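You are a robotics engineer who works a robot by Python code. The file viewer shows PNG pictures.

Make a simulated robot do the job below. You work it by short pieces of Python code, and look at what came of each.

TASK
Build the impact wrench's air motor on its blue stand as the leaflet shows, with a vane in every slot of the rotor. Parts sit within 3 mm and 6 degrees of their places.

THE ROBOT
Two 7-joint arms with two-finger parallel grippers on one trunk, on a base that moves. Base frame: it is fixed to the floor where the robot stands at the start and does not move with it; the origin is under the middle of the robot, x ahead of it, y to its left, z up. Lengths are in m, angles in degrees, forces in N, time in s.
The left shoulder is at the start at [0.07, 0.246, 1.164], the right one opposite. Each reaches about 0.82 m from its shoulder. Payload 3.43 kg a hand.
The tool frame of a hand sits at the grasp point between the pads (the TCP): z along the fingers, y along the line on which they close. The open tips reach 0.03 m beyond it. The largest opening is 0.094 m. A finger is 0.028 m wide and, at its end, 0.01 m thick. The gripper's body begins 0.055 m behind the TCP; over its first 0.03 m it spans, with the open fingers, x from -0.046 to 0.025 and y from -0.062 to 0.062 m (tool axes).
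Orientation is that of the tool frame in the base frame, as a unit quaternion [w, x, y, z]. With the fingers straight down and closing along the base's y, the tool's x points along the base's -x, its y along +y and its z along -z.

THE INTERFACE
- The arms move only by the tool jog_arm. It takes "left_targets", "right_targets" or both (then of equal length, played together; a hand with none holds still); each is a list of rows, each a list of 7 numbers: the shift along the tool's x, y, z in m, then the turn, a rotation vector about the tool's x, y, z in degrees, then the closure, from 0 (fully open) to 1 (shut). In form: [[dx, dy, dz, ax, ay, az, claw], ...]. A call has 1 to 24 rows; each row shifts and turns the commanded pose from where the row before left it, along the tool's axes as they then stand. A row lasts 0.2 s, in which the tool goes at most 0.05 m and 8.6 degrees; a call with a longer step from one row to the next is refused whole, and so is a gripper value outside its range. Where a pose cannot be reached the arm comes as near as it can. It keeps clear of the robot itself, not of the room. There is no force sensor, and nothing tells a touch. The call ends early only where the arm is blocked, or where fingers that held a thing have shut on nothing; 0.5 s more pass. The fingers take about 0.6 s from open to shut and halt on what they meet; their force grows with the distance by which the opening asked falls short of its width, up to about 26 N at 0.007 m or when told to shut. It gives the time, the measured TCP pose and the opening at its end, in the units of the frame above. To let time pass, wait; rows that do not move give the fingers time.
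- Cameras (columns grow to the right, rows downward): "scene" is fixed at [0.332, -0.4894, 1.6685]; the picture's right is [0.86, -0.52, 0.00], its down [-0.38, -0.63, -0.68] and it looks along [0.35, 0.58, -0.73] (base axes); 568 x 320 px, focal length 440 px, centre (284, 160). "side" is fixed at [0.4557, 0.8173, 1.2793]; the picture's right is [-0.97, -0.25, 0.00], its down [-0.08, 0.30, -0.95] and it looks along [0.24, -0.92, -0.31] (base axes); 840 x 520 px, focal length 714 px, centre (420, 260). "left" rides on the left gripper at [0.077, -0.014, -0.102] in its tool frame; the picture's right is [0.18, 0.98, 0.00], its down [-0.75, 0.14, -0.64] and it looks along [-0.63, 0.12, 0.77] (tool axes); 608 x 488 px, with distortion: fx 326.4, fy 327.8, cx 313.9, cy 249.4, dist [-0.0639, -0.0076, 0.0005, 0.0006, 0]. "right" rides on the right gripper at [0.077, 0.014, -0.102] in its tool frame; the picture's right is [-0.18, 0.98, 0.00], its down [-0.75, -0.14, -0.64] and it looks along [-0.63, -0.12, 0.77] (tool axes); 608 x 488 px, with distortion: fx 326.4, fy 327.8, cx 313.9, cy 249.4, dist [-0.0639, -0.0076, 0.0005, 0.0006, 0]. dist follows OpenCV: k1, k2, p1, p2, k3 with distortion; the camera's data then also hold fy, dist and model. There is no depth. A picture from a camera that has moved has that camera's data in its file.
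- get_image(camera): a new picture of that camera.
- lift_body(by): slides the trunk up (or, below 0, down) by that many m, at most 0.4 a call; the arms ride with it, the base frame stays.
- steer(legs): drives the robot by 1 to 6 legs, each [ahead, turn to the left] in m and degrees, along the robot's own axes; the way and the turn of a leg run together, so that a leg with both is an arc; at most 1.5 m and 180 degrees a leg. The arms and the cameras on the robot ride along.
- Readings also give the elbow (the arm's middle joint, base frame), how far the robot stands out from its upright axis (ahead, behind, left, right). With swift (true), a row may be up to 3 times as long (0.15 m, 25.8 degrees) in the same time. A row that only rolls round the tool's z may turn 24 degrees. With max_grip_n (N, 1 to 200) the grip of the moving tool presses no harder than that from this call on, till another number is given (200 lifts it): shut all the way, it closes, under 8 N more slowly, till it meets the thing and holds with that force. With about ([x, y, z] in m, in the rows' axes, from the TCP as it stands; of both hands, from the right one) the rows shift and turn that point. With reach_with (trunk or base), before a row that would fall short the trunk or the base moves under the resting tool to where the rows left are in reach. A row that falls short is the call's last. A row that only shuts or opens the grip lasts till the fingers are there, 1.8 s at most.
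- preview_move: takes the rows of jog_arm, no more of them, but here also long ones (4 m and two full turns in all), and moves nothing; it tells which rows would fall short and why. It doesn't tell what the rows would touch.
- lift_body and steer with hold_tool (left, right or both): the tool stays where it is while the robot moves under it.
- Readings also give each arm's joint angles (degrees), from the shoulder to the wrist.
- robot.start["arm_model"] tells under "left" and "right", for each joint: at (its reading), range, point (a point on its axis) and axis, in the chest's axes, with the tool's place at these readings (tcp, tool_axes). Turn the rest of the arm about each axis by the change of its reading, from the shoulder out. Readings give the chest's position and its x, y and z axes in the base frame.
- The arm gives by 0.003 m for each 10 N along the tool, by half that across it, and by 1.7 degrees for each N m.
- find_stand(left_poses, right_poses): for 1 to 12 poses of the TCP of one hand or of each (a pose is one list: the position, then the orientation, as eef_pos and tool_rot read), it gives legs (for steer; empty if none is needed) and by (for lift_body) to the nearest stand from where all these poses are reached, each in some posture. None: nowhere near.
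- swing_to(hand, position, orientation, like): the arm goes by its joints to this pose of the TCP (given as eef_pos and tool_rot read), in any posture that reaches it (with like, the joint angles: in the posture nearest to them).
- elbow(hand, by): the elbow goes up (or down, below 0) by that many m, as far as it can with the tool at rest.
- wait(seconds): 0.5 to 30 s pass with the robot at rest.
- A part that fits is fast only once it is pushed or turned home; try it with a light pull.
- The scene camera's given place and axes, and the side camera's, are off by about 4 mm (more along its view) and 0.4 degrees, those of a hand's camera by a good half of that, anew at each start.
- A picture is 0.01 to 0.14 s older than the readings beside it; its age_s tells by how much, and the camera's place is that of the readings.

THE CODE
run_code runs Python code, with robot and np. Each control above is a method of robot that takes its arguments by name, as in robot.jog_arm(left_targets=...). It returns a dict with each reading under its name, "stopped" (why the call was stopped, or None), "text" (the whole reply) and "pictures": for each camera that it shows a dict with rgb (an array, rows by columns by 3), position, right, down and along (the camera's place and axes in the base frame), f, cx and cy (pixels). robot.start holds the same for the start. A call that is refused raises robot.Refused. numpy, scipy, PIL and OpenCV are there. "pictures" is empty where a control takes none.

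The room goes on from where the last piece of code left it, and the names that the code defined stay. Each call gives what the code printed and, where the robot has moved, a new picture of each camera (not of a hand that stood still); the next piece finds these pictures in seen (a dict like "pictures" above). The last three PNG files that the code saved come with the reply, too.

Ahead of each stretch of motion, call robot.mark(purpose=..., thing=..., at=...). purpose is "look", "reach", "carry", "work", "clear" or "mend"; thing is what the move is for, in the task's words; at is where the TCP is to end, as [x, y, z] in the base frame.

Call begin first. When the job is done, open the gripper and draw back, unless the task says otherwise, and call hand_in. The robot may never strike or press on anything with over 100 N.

Request:
begin()

```text
The code runs in /workdir/runs/start0.
clock: 0.0
left_eef_pos: [0.5428, 0.2223, 1.1945]
left_tool_rot: [0.0, 0.0, 1.0, -0.001]
left_finger_gap: 0.094
left_joint angles: [153.7, 15.0, 21.5, 78.2, 7.5, -98.1, 47.2]
left_elbow: [0.2205, 0.3137, 1.4028]
right_eef_pos: [0.3759, -0.1984, 1.1874]
right_tool_rot: [0.0, 0.0, 1.0, 0.0]
right_finger_gap: 0.094
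right_joint angles: [165.4, 46.5, 44.6, 117.9, -8.7, -106.6, 83.9]
right_elbow: [0.1432, -0.4421, 1.3699]
trunk travel left (down, up): [-0.744, 0.096]
robot x, y, heading: [-0.001, -0.0016, -0.0]
stands out: [0.603, 0.272, 0.38, 0.52]
chest position: [0.0009, 0.0002, 1.1642]
chest axes: [[1.0, 0.0, -0.0001], [0.0, 1.0, 0.0], [0.0001, 0.0, 1.0]]
at 0 s; pictures: scene, right, left, side
```

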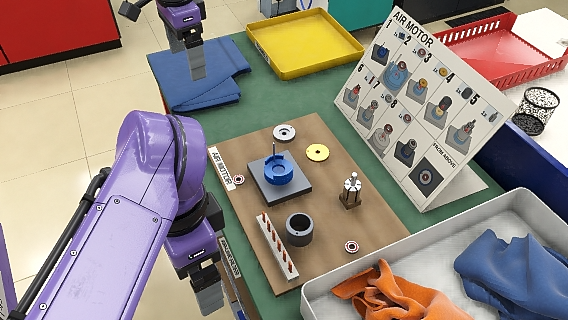

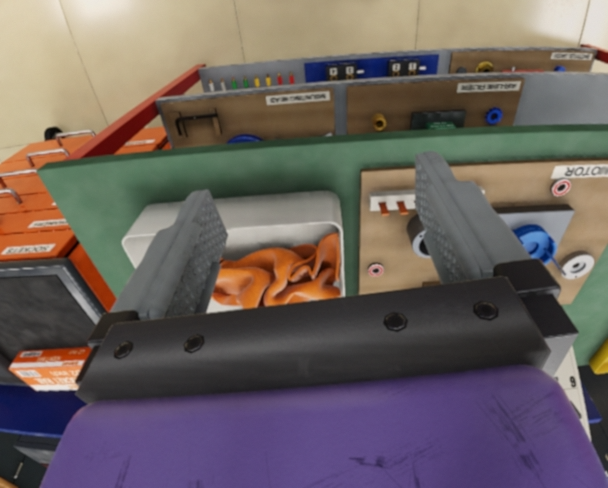

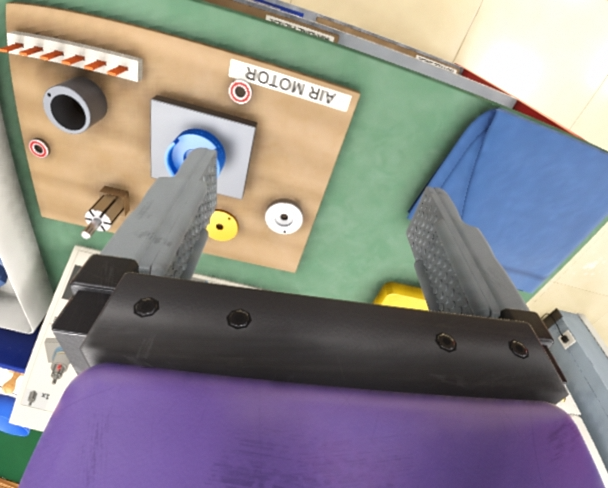

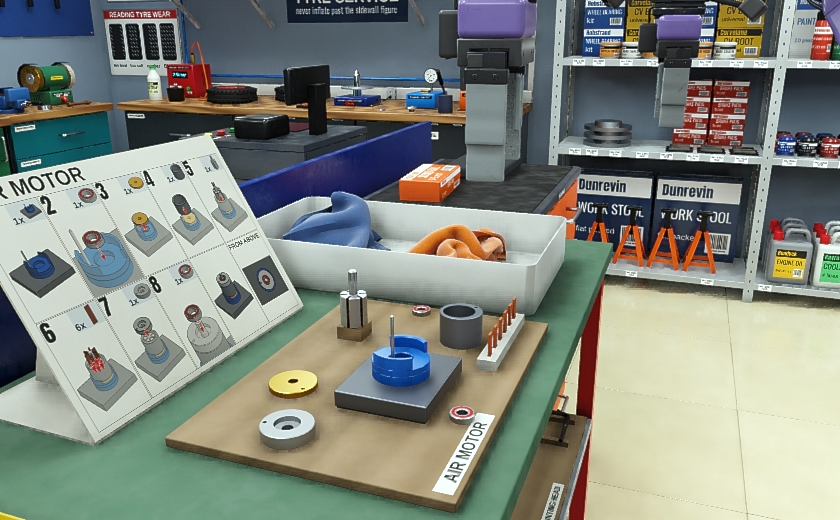

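```python
from PIL import Image
import cv2, json
print(robot.start.keys())
P=robot.start['pictures']
for k,v in P.items():
    print(k,{a:b for a,b in v.items() if a!='rgb'}, v['rgb'].shape)
def crop(pic,box,s,name):
    im=Image.fromarray(pic['rgb'] if isinstance(pic,dict) else pic).crop(box)
    im=im.resize((int(im.width*s),int(im.height*s)),Image.BICUBIC); im.save(name)
crop(P['side'],(0,130,320,450),4,'a.png')
crop(P['scene'],(320,0,530,220),6,'b.png')
crop(P['side'],(230,250,560,500),4,'c.png')
print(robot.start['arm_model'])
```

```text
dict_keys(['stopped', 'text', 'clock', 'left_eef_pos', 'left_tool_rot', 'left_finger_gap', 'left_joint angles', 'left_elbow', 'right_eef_pos', 'right_tool_rot', 'right_finger_gap', 'right_joint angles', 'right_elbow', 'trunk travel left (down, up)', 'robot x, y, heading', 'stands out', 'chest position', 'chest axes', 'pictures', 'arm_model'])
scene {'position': array([ 0.332 , -0.4894,  1.6685]), 'right': array([ 0.8572, -0.515 ,  0.    ]), 'down': array([-0.3773, -0.628 , -0.6806]), 'along': array([ 0.3505,  0.5834, -0.7327]), 'f': 439.6, 'cx': 284.0, 'cy': 160.0, 'age_s': 0.075} (320, 568, 3)
right {'position': array([ 0.2986, -0.1827,  1.2869]), 'right': array([ 1.834e-01,  9.830e-01, -1.000e-04]), 'down': array([ 0.7528, -0.1404,  0.6431]), 'along': array([ 0.6322, -0.118 , -0.7658]), 'f': 326.4, 'cx': 313.9, 'cy': 249.4, 'fy': 327.8, 'dist': array([-0.0639, -0.0076,  0.0005,  0.0006,  0.    ]), 'model': 'radial', 'age_s': 0.043} (488, 608, 3)
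left {'position': array([0.4652, 0.2068, 1.2971]), 'right': array([-1.831e-01,  9.831e-01, -3.000e-04]), 'down': array([0.754 , 0.1407, 0.6416]), 'along': array([ 0.6308,  0.1173, -0.767 ]), 'f': 326.4, 'cx': 313.9, 'cy': 249.4, 'fy': 327.8, 'dist': array([-0.0639, -0.0076,  0.0005,  0.0006,  0.    ]), 'model': 'radial', 'age_s': 0.031} (488, 608, 3)
side {'position': array([0.4557, 0.8173, 1.2793]), 'right': array([-0.969, -0.247,  0.   ]), 'down': array([-0.0757,  0.2968, -0.9519]), 'along': array([ 0.2352, -0.9224, -0.3063]), 'f': 714.3, 'cx': 420.0, 'cy': 260.0, 'age_s': 0.1} (520, 840, 3)
{'left': {'at': [153.74, 15.01, 21.49, 78.24, 7.51, -98.15, 47.25], 'range': [[-66.0, 170.0], [-23.0, 147.0], [-147.0, 147.0], [2.0, 144.0], [-164.0, 164.0], [-164.0, 164.0], [-172.0, 172.0]], 'point': [[0.0699, 0.1771, 0.0001], [0.0699, 0.2463, 0.0001], [0.107, 0.2688, 0.0753], [0.2196, 0.3108, 0.2412], [0.3278, 0.289, 0.253], [0.5428, 0.2222, 0.2204], [0.5428, 0.2222, 0.1654]], 'axis': [[0.0, -1.0, 0.0], [-0.8968, 0.0, 0.4424], [-0.4273, -0.2589, -0.8662], [0.222, 0.8987, -0.3782], [-0.9451, 0.2937, 0.1432], [-0.6362, -0.5878, 0.4998], [-0.0007, 0.0001, 1.0]], 'slides': [False, False, False, False, False, False, False], 'tcp': [0.5429, 0.2222, 0.0304], 'tool_axes': [[-1.0, 0.0, -0.0007], [0.0, 1.0, -0.0001], [0.0007, -0.0001, -1.0]]}, 'right': {'at': [165.44, 46.45, 44.58, 117.89, -8.74, -106.59, 83.9], 'range': [[-66.0, 170.0], [-23.0, 147.0], [-147.0, 147.0], [2.0, 144.0], [-164.0, 164.0], [-164.0, 164.0], [-172.0, 172.0]], 'point': [[0.0699, -0.177, 0.0001], [0.0699, -0.2462, 0.0001], [0.0849, -0.3092, 0.058], [0.1442, -0.4418, 0.2025], [0.2287, -0.372, 0.2206], [0.3746, -0.1977, 0.2126], [0.3747, -0.1977, 0.1576]], 'axis': [[0.0, -1.0, 0.0], [0.9679, 0.0, -0.2512], [0.1731, -0.7248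, 0.6669], [-0.5497, 0.4908, 0.676], [0.6414, 0.7665, -0.0349], [0.8616, -0.0912, -0.4993], [0.0011, 0.0006, -1.0]], 'slides': [False, False, False, False, False, False, False], 'tcp': [0.3748, -0.1976, 0.0226], 'tool_axes': [[-1.0, -0.0006, -0.0011], [-0.0006, 1.0, 0.0006], [0.0011, 0.0006, -1.0]]}}
at 0 s; pictures: a.png, b.png, c.png
```

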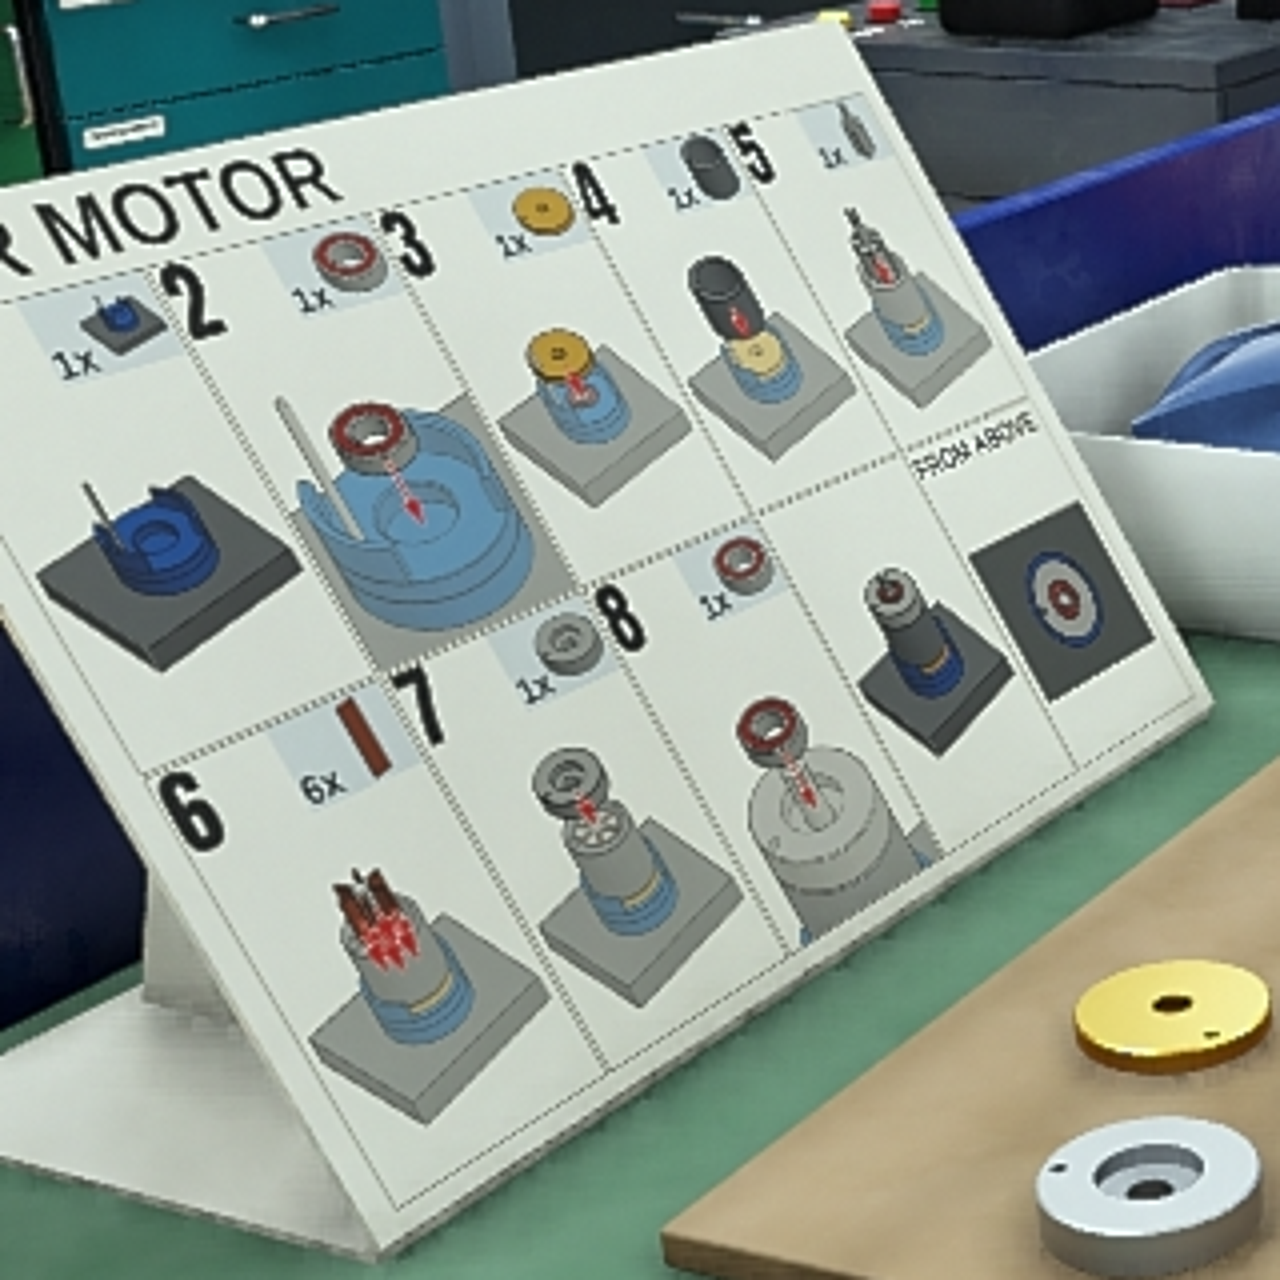

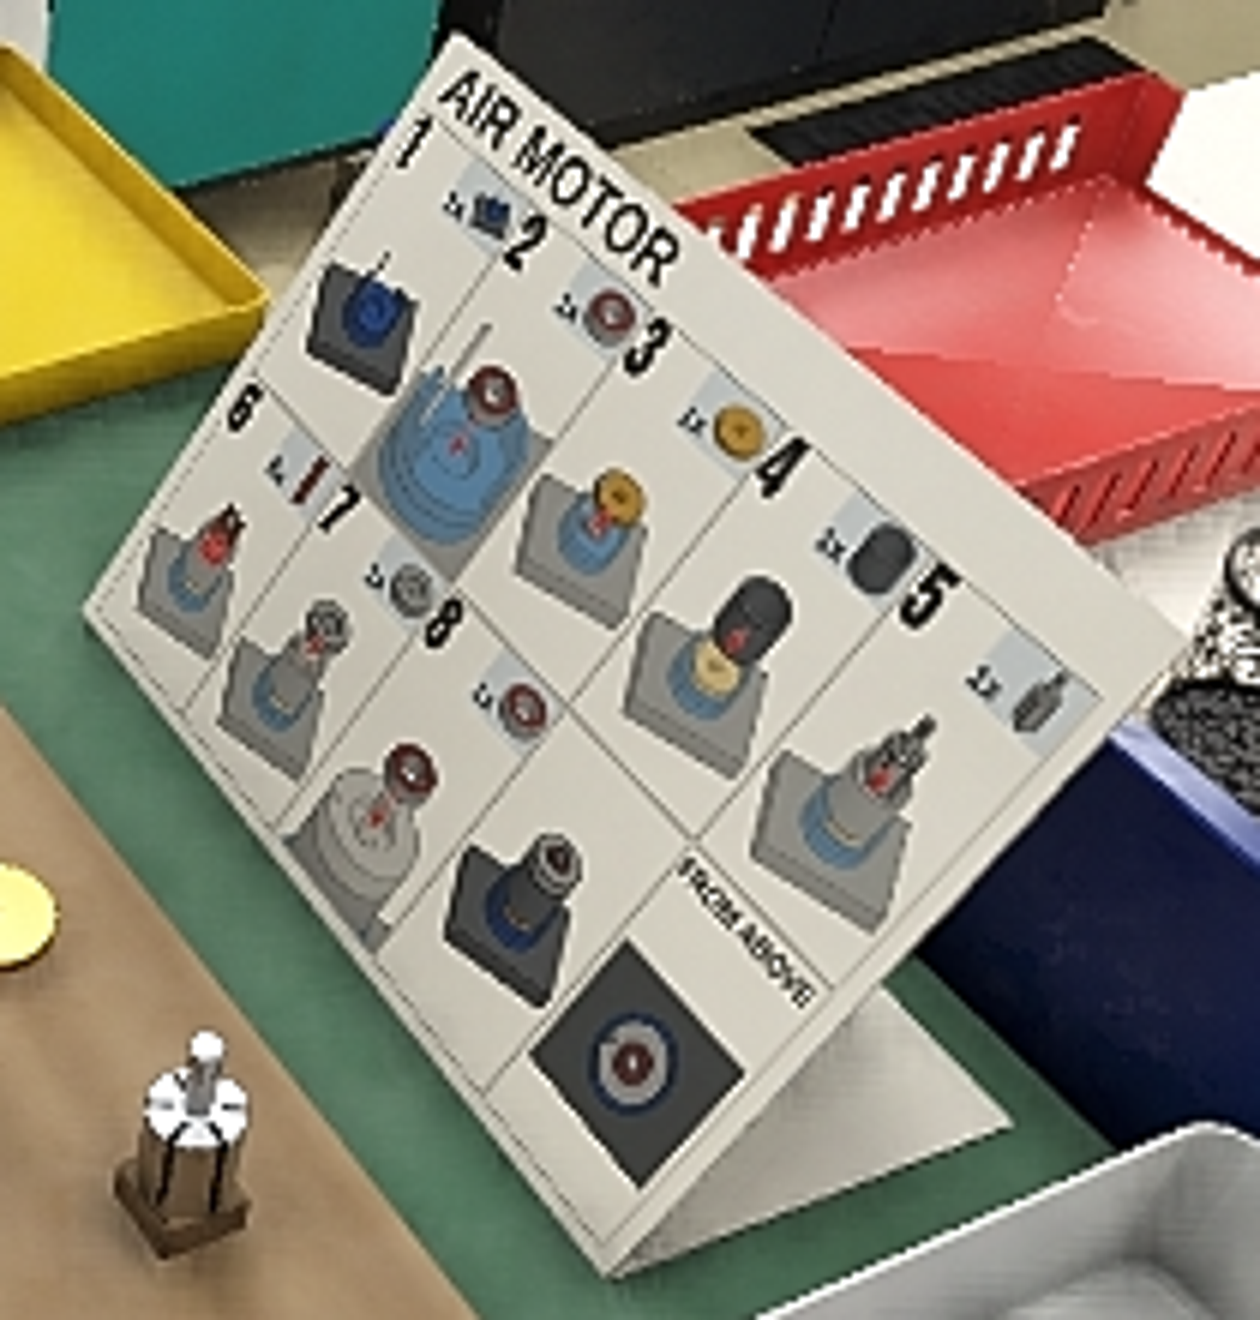

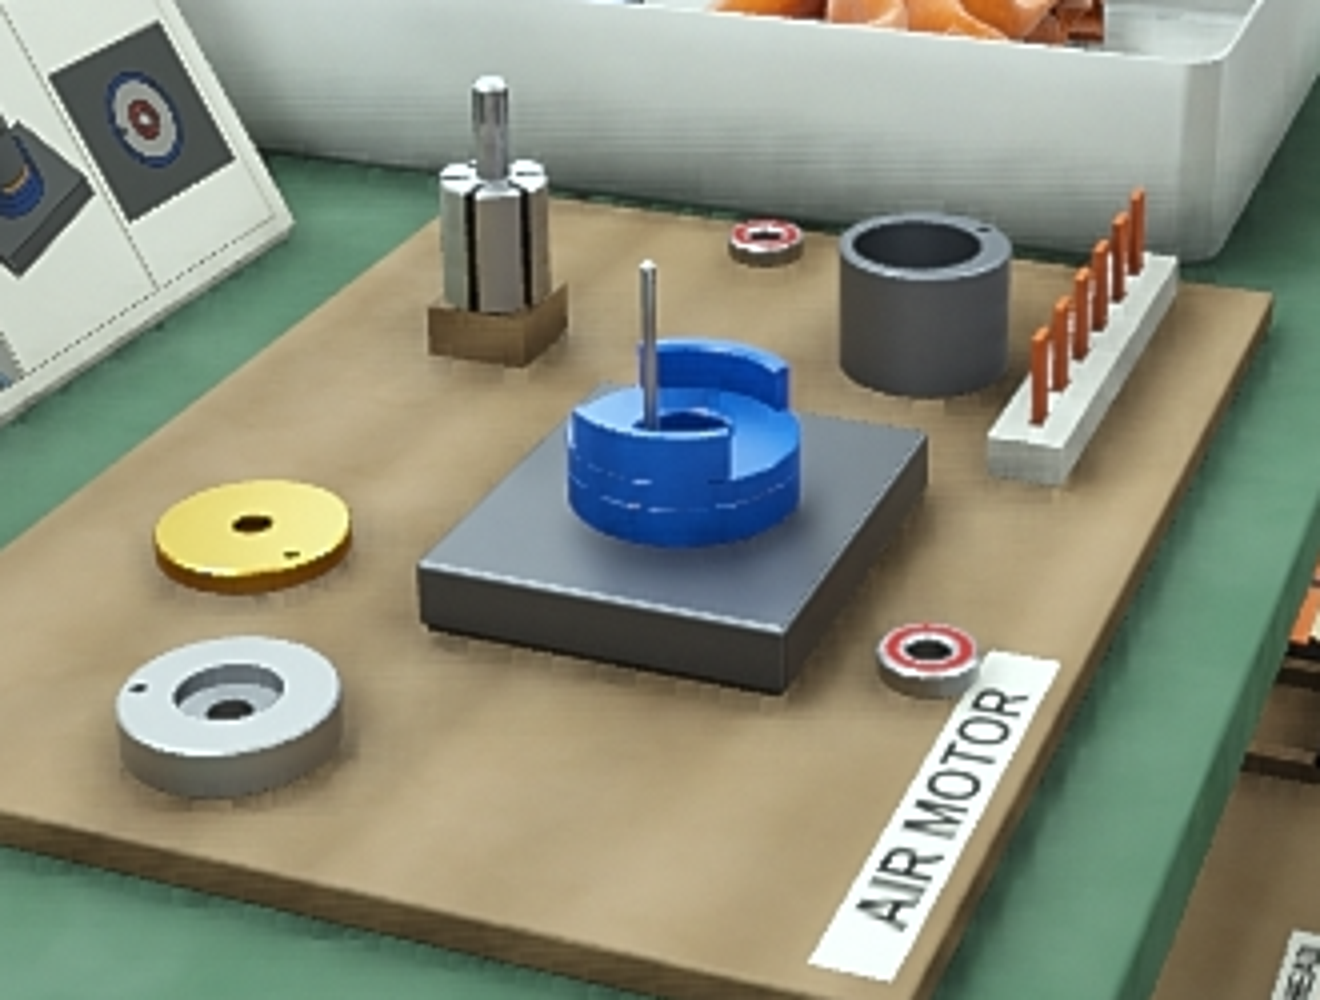

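```python
import time
def grab(cam,n=1):
    acc=None
    for i in range(n):
        r=robot.get_image(camera=cam); p=r['pictures'][cam]
        acc=p['rgb'].astype(float) if acc is None else acc+p['rgb']
    q=dict(p); q['rgb']=np.clip(acc/n+0.5,0,255).astype(np.uint8); q['fl']=acc/n
    return q
t=time.time()
A={c:grab(c,6) for c in ['scene','side','left','right']}
print(time.time()-t)
r=robot.get_image(camera='left'); print(r['text'], r.keys())
crop(A['scene'],(200,100,400,300),6,'a.png')
crop(A['left'],(0,0,380,290),3.5,'b.png')
crop(A['right'],(340,140,608,330),5,'c.png')
for c in A: print(c, np.std(A[c]['fl']-P[c]['rgb']), A[c]['position'])
```

```text
12.523264646530151
taken dict_keys(['stopped', 'text', 'taken', 'pictures'])
scene 1.0150337640791882 [ 0.332  -0.4894  1.6685]
side 0.8242061143644339 [0.4557 0.8173 1.2793]
left 1.094744376005779 [0.4652 0.2068 1.2971]
right 1.7473084280014735 [ 0.2986 -0.1827  1.2869]
at 0 s; pictures: a.png, b.png, c.png
```

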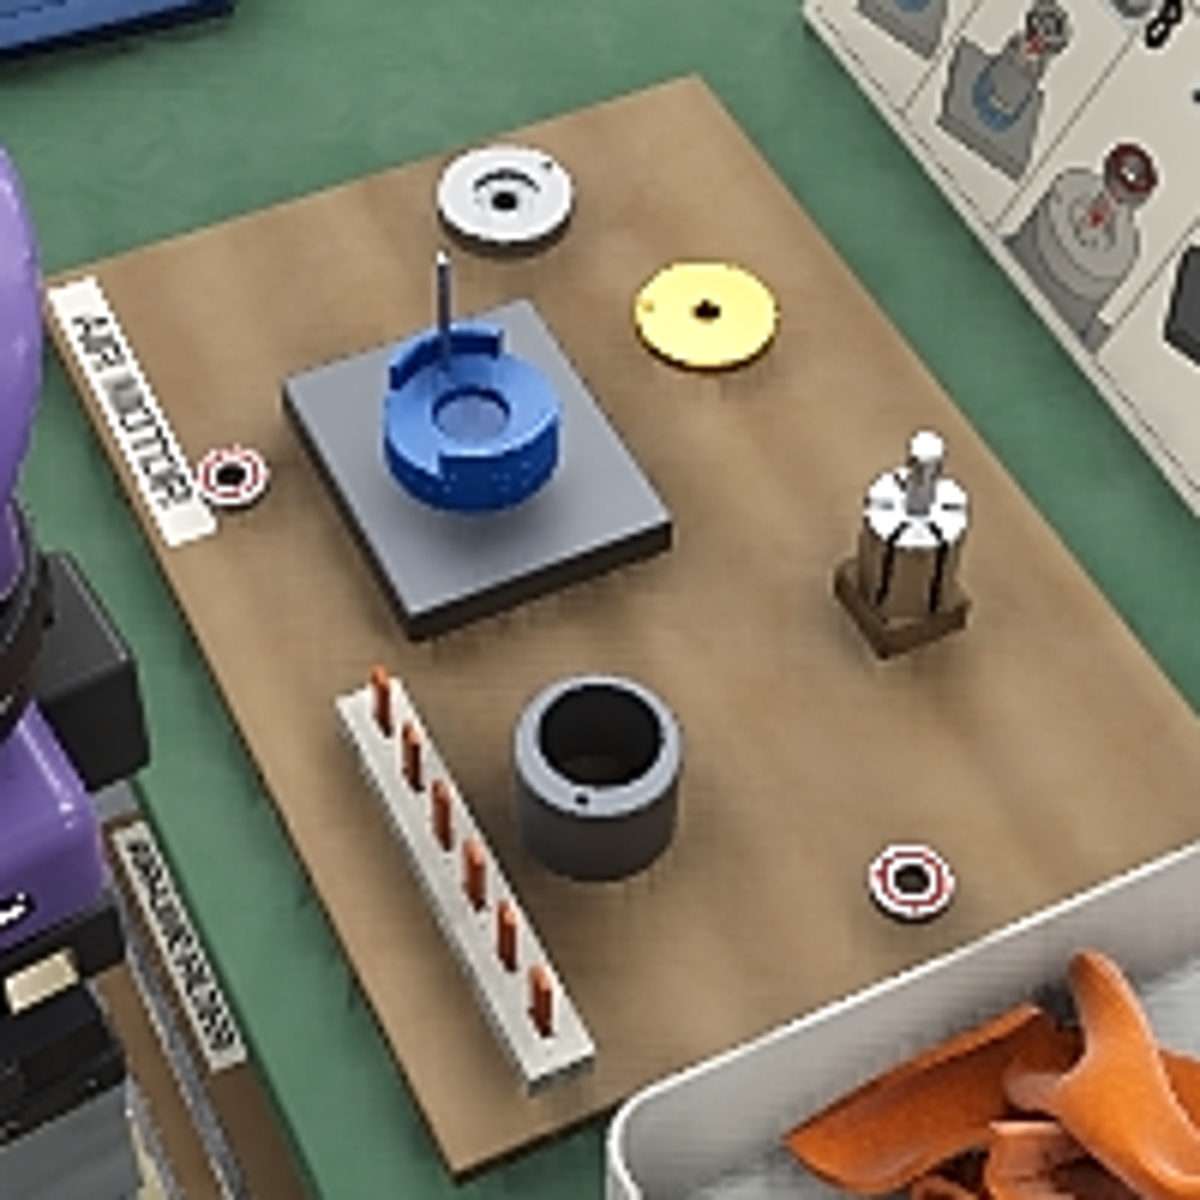

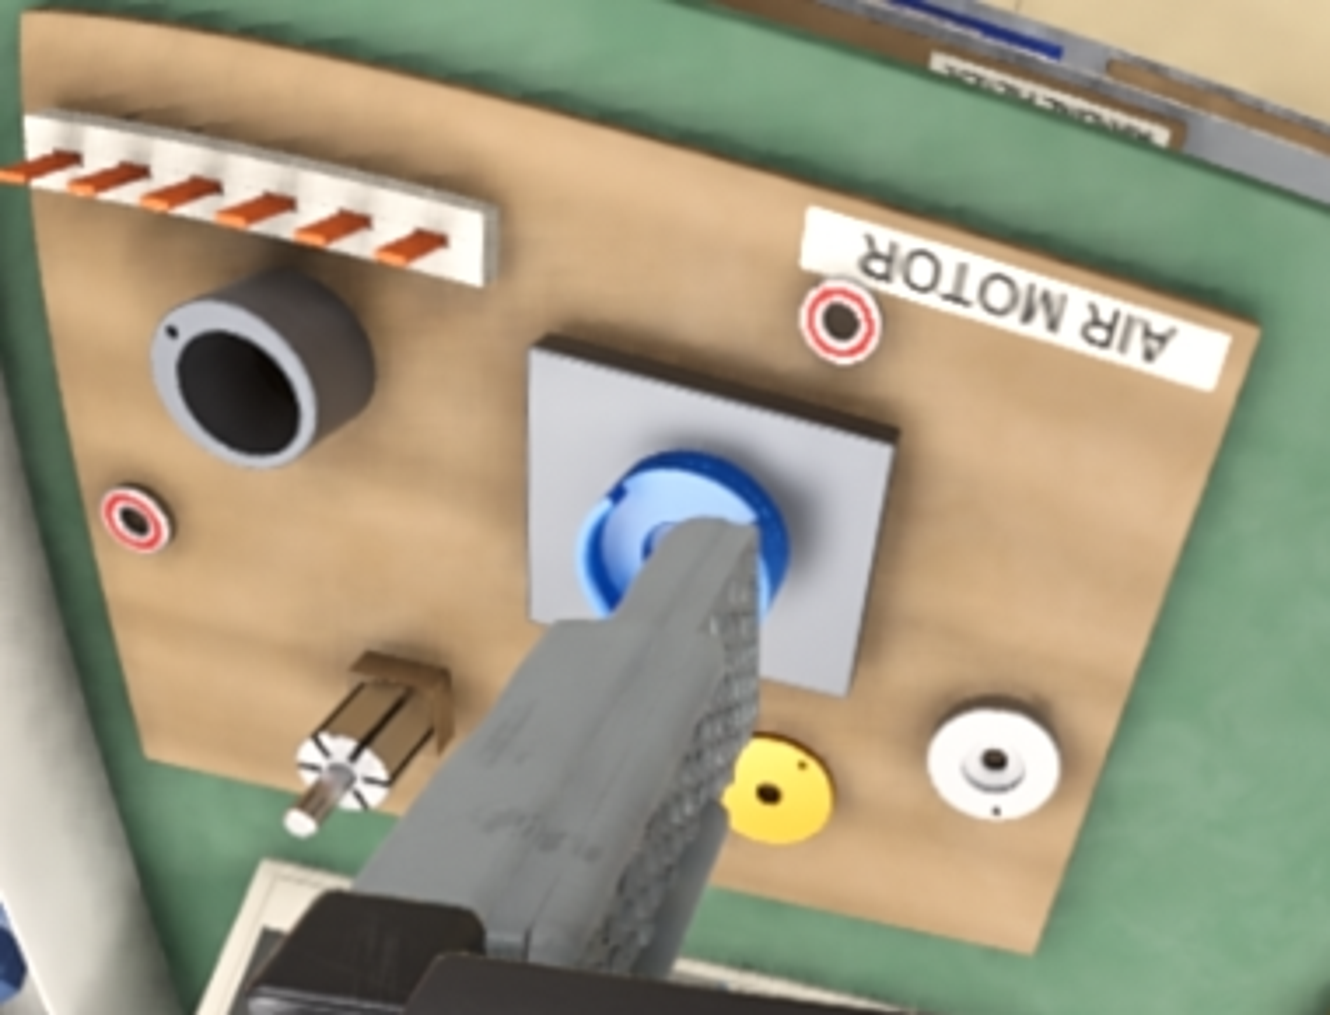

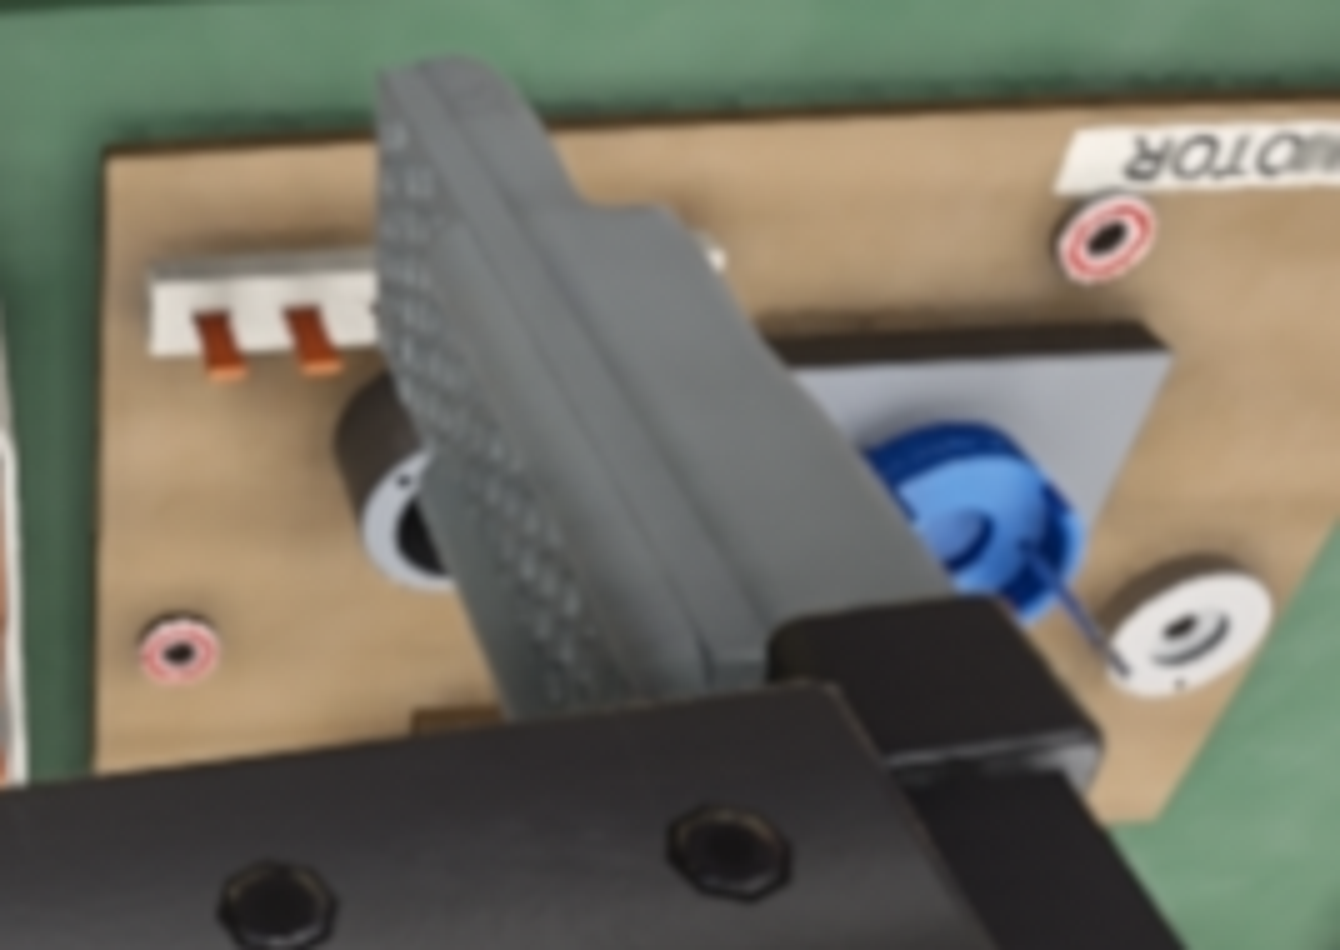

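```python
from scipy.spatial.transform import Rotation as Rot
from scipy.optimize import least_squares
np.set_printoptions(precision=4,suppress=True,linewidth=160)
class Cam:
    def __init__(s,p,corr=None):
        R=np.array([p['right'],p['down'],p['along']],float).T
        U,_,V=np.linalg.svd(R); R=U@V
        s.R0=R; s.t0=np.array(p['position'],float)
        s.fx=p['f']; s.fy=p.get('fy',p['f']); s.cx=p['cx']; s.cy=p['cy']; s.d=np.array(p.get('dist',np.zeros(5)),float)
        s.set(corr if corr is not None else np.zeros(6))
    def set(s,c):
        s.R=s.R0@Rot.from_rotvec(c[3:6]).as_matrix(); s.t=s.t0+s.R0@c[:3]; return s
    def proj(s,X):
        X=np.asarray(X,float); Y=(X-s.t)@s.R
        x=Y[...,0]/Y[...,2]; y=Y[...,1]/Y[...,2]; r2=x*x+y*y; k1,k2,p1,p2,k3=s.d
        g=1+k1*r2+k2*r2*r2+k3*r2**3
        return np.stack([s.fx*(x*g+2*p1*x*y+p2*(r2+2*x*x))+s.cx, s.fy*(y*g+p1*(r2+2*y*y)+2*p2*x*y)+s.cy],-1)
    def ray(s,uv):
        uv=np.asarray(uv,float); xd=(uv[...,0]-s.cx)/s.fx; yd=(uv[...,1]-s.cy)/s.fy; x=xd.copy(); y=yd.copy(); k1,k2,p1,p2,k3=s.d
        for i in range(25):
            r2=x*x+y*y; g=1+k1*r2+k2*r2*r2+k3*r2**3
            x,y=(xd-2*p1*x*y-p2*(r2+2*x*x))/g,(yd-p1*(r2+2*y*y)-2*p2*x*y)/g
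        v=np.stack([x,y,np.ones_like(x)],-1)@s.R.T
        return v/np.linalg.norm(v,axis=-1,keepdims=True)
    def onz(s,uv,z):
        v=s.ray(uv); return s.t+v*((z-s.t[2])/v[...,2])[...,None]
def tri(obs):
    Am=np.zeros((3,3)); b=np.zeros(3)
    for c,uv in obs:
        v=c.ray(uv); M=np.eye(3)-np.outer(v,v); Am+=M; b+=M@c.t
    return np.linalg.solve(Am,b)
off={'scene':((200,100),6),'side':((230,250),4),'left':((0,0),3.5),'right':((340,140),5)}
pts={'b1':dict(scene=(232,474),side=(928,650),left=(840,323),right=(1107,239)),
'b2':dict(scene=(911,878),side=(766,235),left=(134,520),right=(179,653)),
'cylpin':dict(scene=(582,799),side=(984,230),left=(172,331),right=(403,481)),
'brass':dict(scene=(707,311),side=(252,523),left=(768,793)),
'brasspin':dict(scene=(647,307),side=(291,554),left=(802,765)),
'endpin':dict(scene=(547,165),side=(138,688),left=(996,811),right=(1180,684)),
'pintop':dict(scene=(442,256),side=(648,263),right=(1128,674)),
'rotortop':dict(scene=(927,444),side=(490,82),left=(300,823)),
'bd_fl':dict(scene=(694,73),left=(1035,952),right=(1160,818)),
'bd_nr':dict(scene=(455,1172),side=(1272,295),left=(22,14),right=(106,155)),
'st_nl':dict(scene=(283,383),side=(783,628),left=(895,443),right=(1172,350)),
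'st_nr':dict(scene=(411,617),side=(928,432),left=(530,347)),
'st_fl':dict(scene=(526,299),side=(418,565),left=(848,696)),
'st_fr':dict(scene=(672,520),left=(530,620)),
'v1':dict(scene=(380,672),side=(1040,331),left=(395,258)),
'v2':dict(scene=(411,728),side=(1061,301),left=(314,238)),
'v3':dict(scene=(441,785),side=(1082,271),left=(234,219)),
'v4':dict(scene=(473,846),side=(1101,244),left=(157,202)),
'v5':dict(scene=(506,908),side=(1121,217),left=(83,188),right=(320,368)),
'v6':dict(scene=(540,973),side=(1138,192),right=(229,375)),
'rack_nl':dict(side=(1062,450),left=(485,212),scene=(336,700)),
'rack_fl':dict(side=(989,438),left=(484,286),scene=(397,677)),
'rack_nr':dict(side=(1176,260),scene=(529,1080),right=(152,281)),
'rack_fr':dict(scene=(594,1052),right=(151,355)),
}
obs0={k:{c:np.array(uv)/off[c][1]+off[c][0] for c,uv in v.items()} for k,v in pts.items()}
C0={c:Cam(A[c]) for c in A}
names=list(obs0); cn=['scene','side','left','right']
X0=np.array([tri([(C0[c],uv) for c,uv in obs0[k].items()]) for k in names])
def res(p):
    r=[]
    for i,c in enumerate(cn):
        C0[c].set(p[6*i:6*i+6]); s=1 if i<2 else .55
        r+=list(p[6*i:6*i+3]/(.003*s))+list(p[6*i+3:6*i+6]/(np.radians(.3)*s))
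    X=p[24:].reshape(-1,3)
    for k,x in zip(names,X):
        for c,uv in obs0[k].items(): r+=list((C0[c].proj(x)-uv)/.4)
    return np.array(r)
s=least_squares(res,np.r_[np.zeros(24),X0.ravel()],loss='soft_l1',x_scale=.001)
res(s.x)
for i,c in enumerate(cn): print(c,s.x[6*i:6*i+3]*1000,np.degrees(s.x[6*i+3:6*i+6]))
X=dict(zip(names,s.x[24:].reshape(-1,3)))
for k in names: print(k,X[k],{c:np.round(C0[c].proj(X[k])-uv,1).tolist() for c,uv in obs0[k].items()})
corr={c:s.x[6*i:6*i+6].copy() for i,c in enumerate(cn)}
```

```text
scene [ 0.3249  3.1043 -0.5291] [-0.1196  0.0614  0.026 ]
side [-0.2661  5.7499  1.6755] [-0.0476 -0.1725  0.4008]
left [-0.5005  1.628   0.1855] [-0.0374  0.0368  0.0266]
right [ 0.9015 -0.4942 -1.8039] [ 0.1221  0.0755 -0.1143]
b1 [0.5857 0.1374 0.8754] {'scene': [0.0, 0.2], 'side': [-0.1, -0.3], 'left': [0.3, -0.0], 'right': [-0.1, -0.2]}
b2 [ 0.7032 -0.1467  0.8755] {'scene': [-0.1, 0.1], 'side': [0.0, -0.1], 'left': [0.1, 0.1], 'right': [-0.1, 0.0]}
cylpin [ 0.6097 -0.0808  0.9121] {'scene': [0.0, 0.1], 'side': [-0.1, -0.5], 'left': [0.3, -0.1], 'right': [-0.1, -0.1]}
brass [0.7949 0.1142 0.8764] {'scene': [0.1, 0.1], 'side': [0.1, -0.0], 'left': [0.1, 0.1]}
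brasspin [0.776  0.1293 0.8764] {'scene': [0.4, -0.1], 'side': [0.0, -0.0], 'left': [0.1, -0.2]}
endpin [0.7809 0.218  0.8827] {'scene': [0.1, 0.2], 'side': [-0.2, -0.2], 'left': [0.1, -0.2], 'right': [0.1, -0.2]}
pintop [0.67   0.114  0.9713] {'scene': [0.3, 0.7], 'side': [0.2, 0.2], 'right': [0.3, 0.9]}
rotortop [ 0.7735 -0.0465  0.9636] {'scene': [-0.1, 0.1], 'side': [0.0, 0.0], 'left': [0.0, 0.1]}
bd_fl [0.8789 0.2498 0.869 ] {'scene': [-0.2, -0.2], 'left': [-0.0, 0.2], 'right': [-0.2, -0.2]}
bd_nr [ 0.5162 -0.1544  0.8663] {'scene': [0.0, -0.1], 'side': [-0.0, -0.1], 'left': [0.2, -0.8], 'right': [-0.2, 0.9]}
st_nl [0.6204 0.16   0.889 ] {'scene': [-0.2, -0.2], 'side': [0.3, 0.5], 'left': [-0.8, 0.4], 'right': [0.1, 0.1]}
st_nr [0.6068 0.0324 0.8888] {'scene': [-0.1, -0.3], 'side': [-0.3, 0.1], 'left': [-0.2, -0.2]}
st_fl [0.7283 0.1495 0.8892] {'scene': [0.1, -0.3], 'side': [0.0, 0.1], 'left': [-0.1, -0.1]}
st_fr [0.7153 0.0208 0.8887] {'scene': [0.2, -0.2], 'left': [0.0, -0.2]}
v1 [0.5772 0.0011 0.912 ] {'scene': [-0.1, -0.2], 'side': [0.1, 0.2], 'left': [-0.1, 0.1]}
v2 [ 0.5745 -0.0251  0.9116] {'scene': [-0.2, -0.0], 'side': [0.1, 0.1], 'left': [-0.1, 0.2]}
v3 [ 0.5715 -0.051   0.9119] {'scene': [-0.2, 0.0], 'side': [0.1, 0.1], 'left': [-0.1, 0.2]}
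v4 [ 0.5688 -0.0771  0.9114] {'scene': [-0.1, 0.0], 'side': [0.1, 0.1], 'left': [-0.0, 0.2]}
v5 [ 0.566  -0.1036  0.9113] {'scene': [0.0, 0.3], 'side': [-0.2, 0.1], 'left': [-0.3, 0.0], 'right': [0.5, -0.2]}
v6 [ 0.5633 -0.1293  0.9116] {'scene': [0.1, 0.0], 'side': [-0.2, -0.2], 'right': [0.1, -0.3]}
rack_nl [0.5671 0.018  0.8807] {'side': [-0.0, -0.1], 'left': [0.1, 0.0], 'scene': [-0.1, 0.2]}
rack_fl [0.5909 0.0153 0.8809] {'side': [-0.4, -0.2], 'left': [0.1, -0.2], 'scene': [-0.1, 0.3]}
rack_nr [ 0.5499 -0.1455  0.8801] {'side': [0.3, 0.1], 'scene': [0.2, -0.1], 'right': [0.0, 0.2]}
rack_fr [ 0.5727 -0.1482  0.8827] {'scene': [0.1, -0.5], 'right': [-0.2, -0.2]}
at 0 s; pictures: none, as the robot has not moved
```

```python
sd=C0['side']; sc=C0['scene']; lf=C0['left']; rt=C0['right']
# leaflet corners
BL=tri([(sd,np.array([383,1255])/4+(0,130)),(sc,np.array([82,610])/6+(320,0))])
BR=tri([(sd,np.array([1213,703])/4+(0,130)),(sc,np.array([605,1272])/6+(320,0))])
TR=tri([(sd,np.array([840,25])/4+(0,130)),(sc,np.array([1185,645])/6+(320,0))])
print(BL,BR,TR)
W,H=1500,1000
u,v=np.meshgrid((np.arange(W)+.5)/W,(np.arange(H)+.5)/H)
G=BL+u[...,None]*(BR-BL)+(1-v)[...,None]*(TR-BR)
uv=sd.proj(G)-.5
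Image.fromarray(cv2.remap(A['side']['rgb'],uv[...,0].astype('f'),uv[...,1].astype('f'),cv2.INTER_CUBIC)).save('a.png')
crop(A['side'],(430,0,730,200),4.5,'b.png')
for p in [(40,168),(200,148),(400,133),(600,125)]: print('bench edge r',rt.onz(np.array(p),0.857))
for p in [(612,243),(560,375),(503,518)]: print('bench edge s',sd.onz(np.array(p),0.857))
for p in [(300,1),(500,1),(100,1),(607,1)]: print('floor',rt.onz(np.array(p),0.0),rt.onz(np.array(p),0.3))
crop(A['scene'],(0,160,300,320),4,'c.png')
def quat(psi):
    R=Rot.from_euler('z',psi,degrees=True).as_matrix()@np.diag([-1,1,-1.])
    q=Rot.from_matrix(R).as_quat(); return [q[3],q[0],q[1],q[2]]
poses=[[.586,.137,.9]+quat(-6),[.668,.091,.94]+quat(-96),[.795,.114,.9]+quat(-39),[.626,-.063,.92]+quat(40),[.7735,-.0465,.97]+quat(-30),[.7735,-.0465,1.08]+quat(-30),[.563,-.129,.93]+quat(-96),[.759,.21,.9]+quat(-140),[.703,-.147,.9]+quat(-6),[.668,.091,1.08]+quat(-96)]
print(robot.find_stand(left_poses=poses)['text'])
```

```text
[0.9529 0.2669 0.8611] [ 0.8962 -0.1495  0.862 ] [ 1.0435 -0.1714  1.1198]
bench edge r [ 0.4206 -0.6234  0.857 ]
bench edge r [ 0.4438 -0.3691  0.857 ]
bench edge r [ 0.4732 -0.0968  0.857 ]
bench edge r [0.5029 0.1833 0.857 ]
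bench edge s [ 0.4258 -0.6287  0.857 ]
bench edge s [ 0.4893 -0.0135  0.857 ]
bench edge s [0.5201 0.2796 0.857 ]
floor [ 0.3217 -0.2326  0.    ] [ 0.316  -0.2207  0.3   ]
floor [0.42   0.4192 0.    ] [0.3914 0.2793 0.3   ]
floor [ 0.1696 -0.8842  0.    ] [ 0.1993 -0.7206  0.3   ]
floor [0.4405 0.822  0.    ] [0.4071 0.5883 0.3   ]
legs: [[0.15, 0.0], [0.0, -30.0]]
by: 0.0
at 0 s; pictures: scene, side, a.png, b.png, c.png
```

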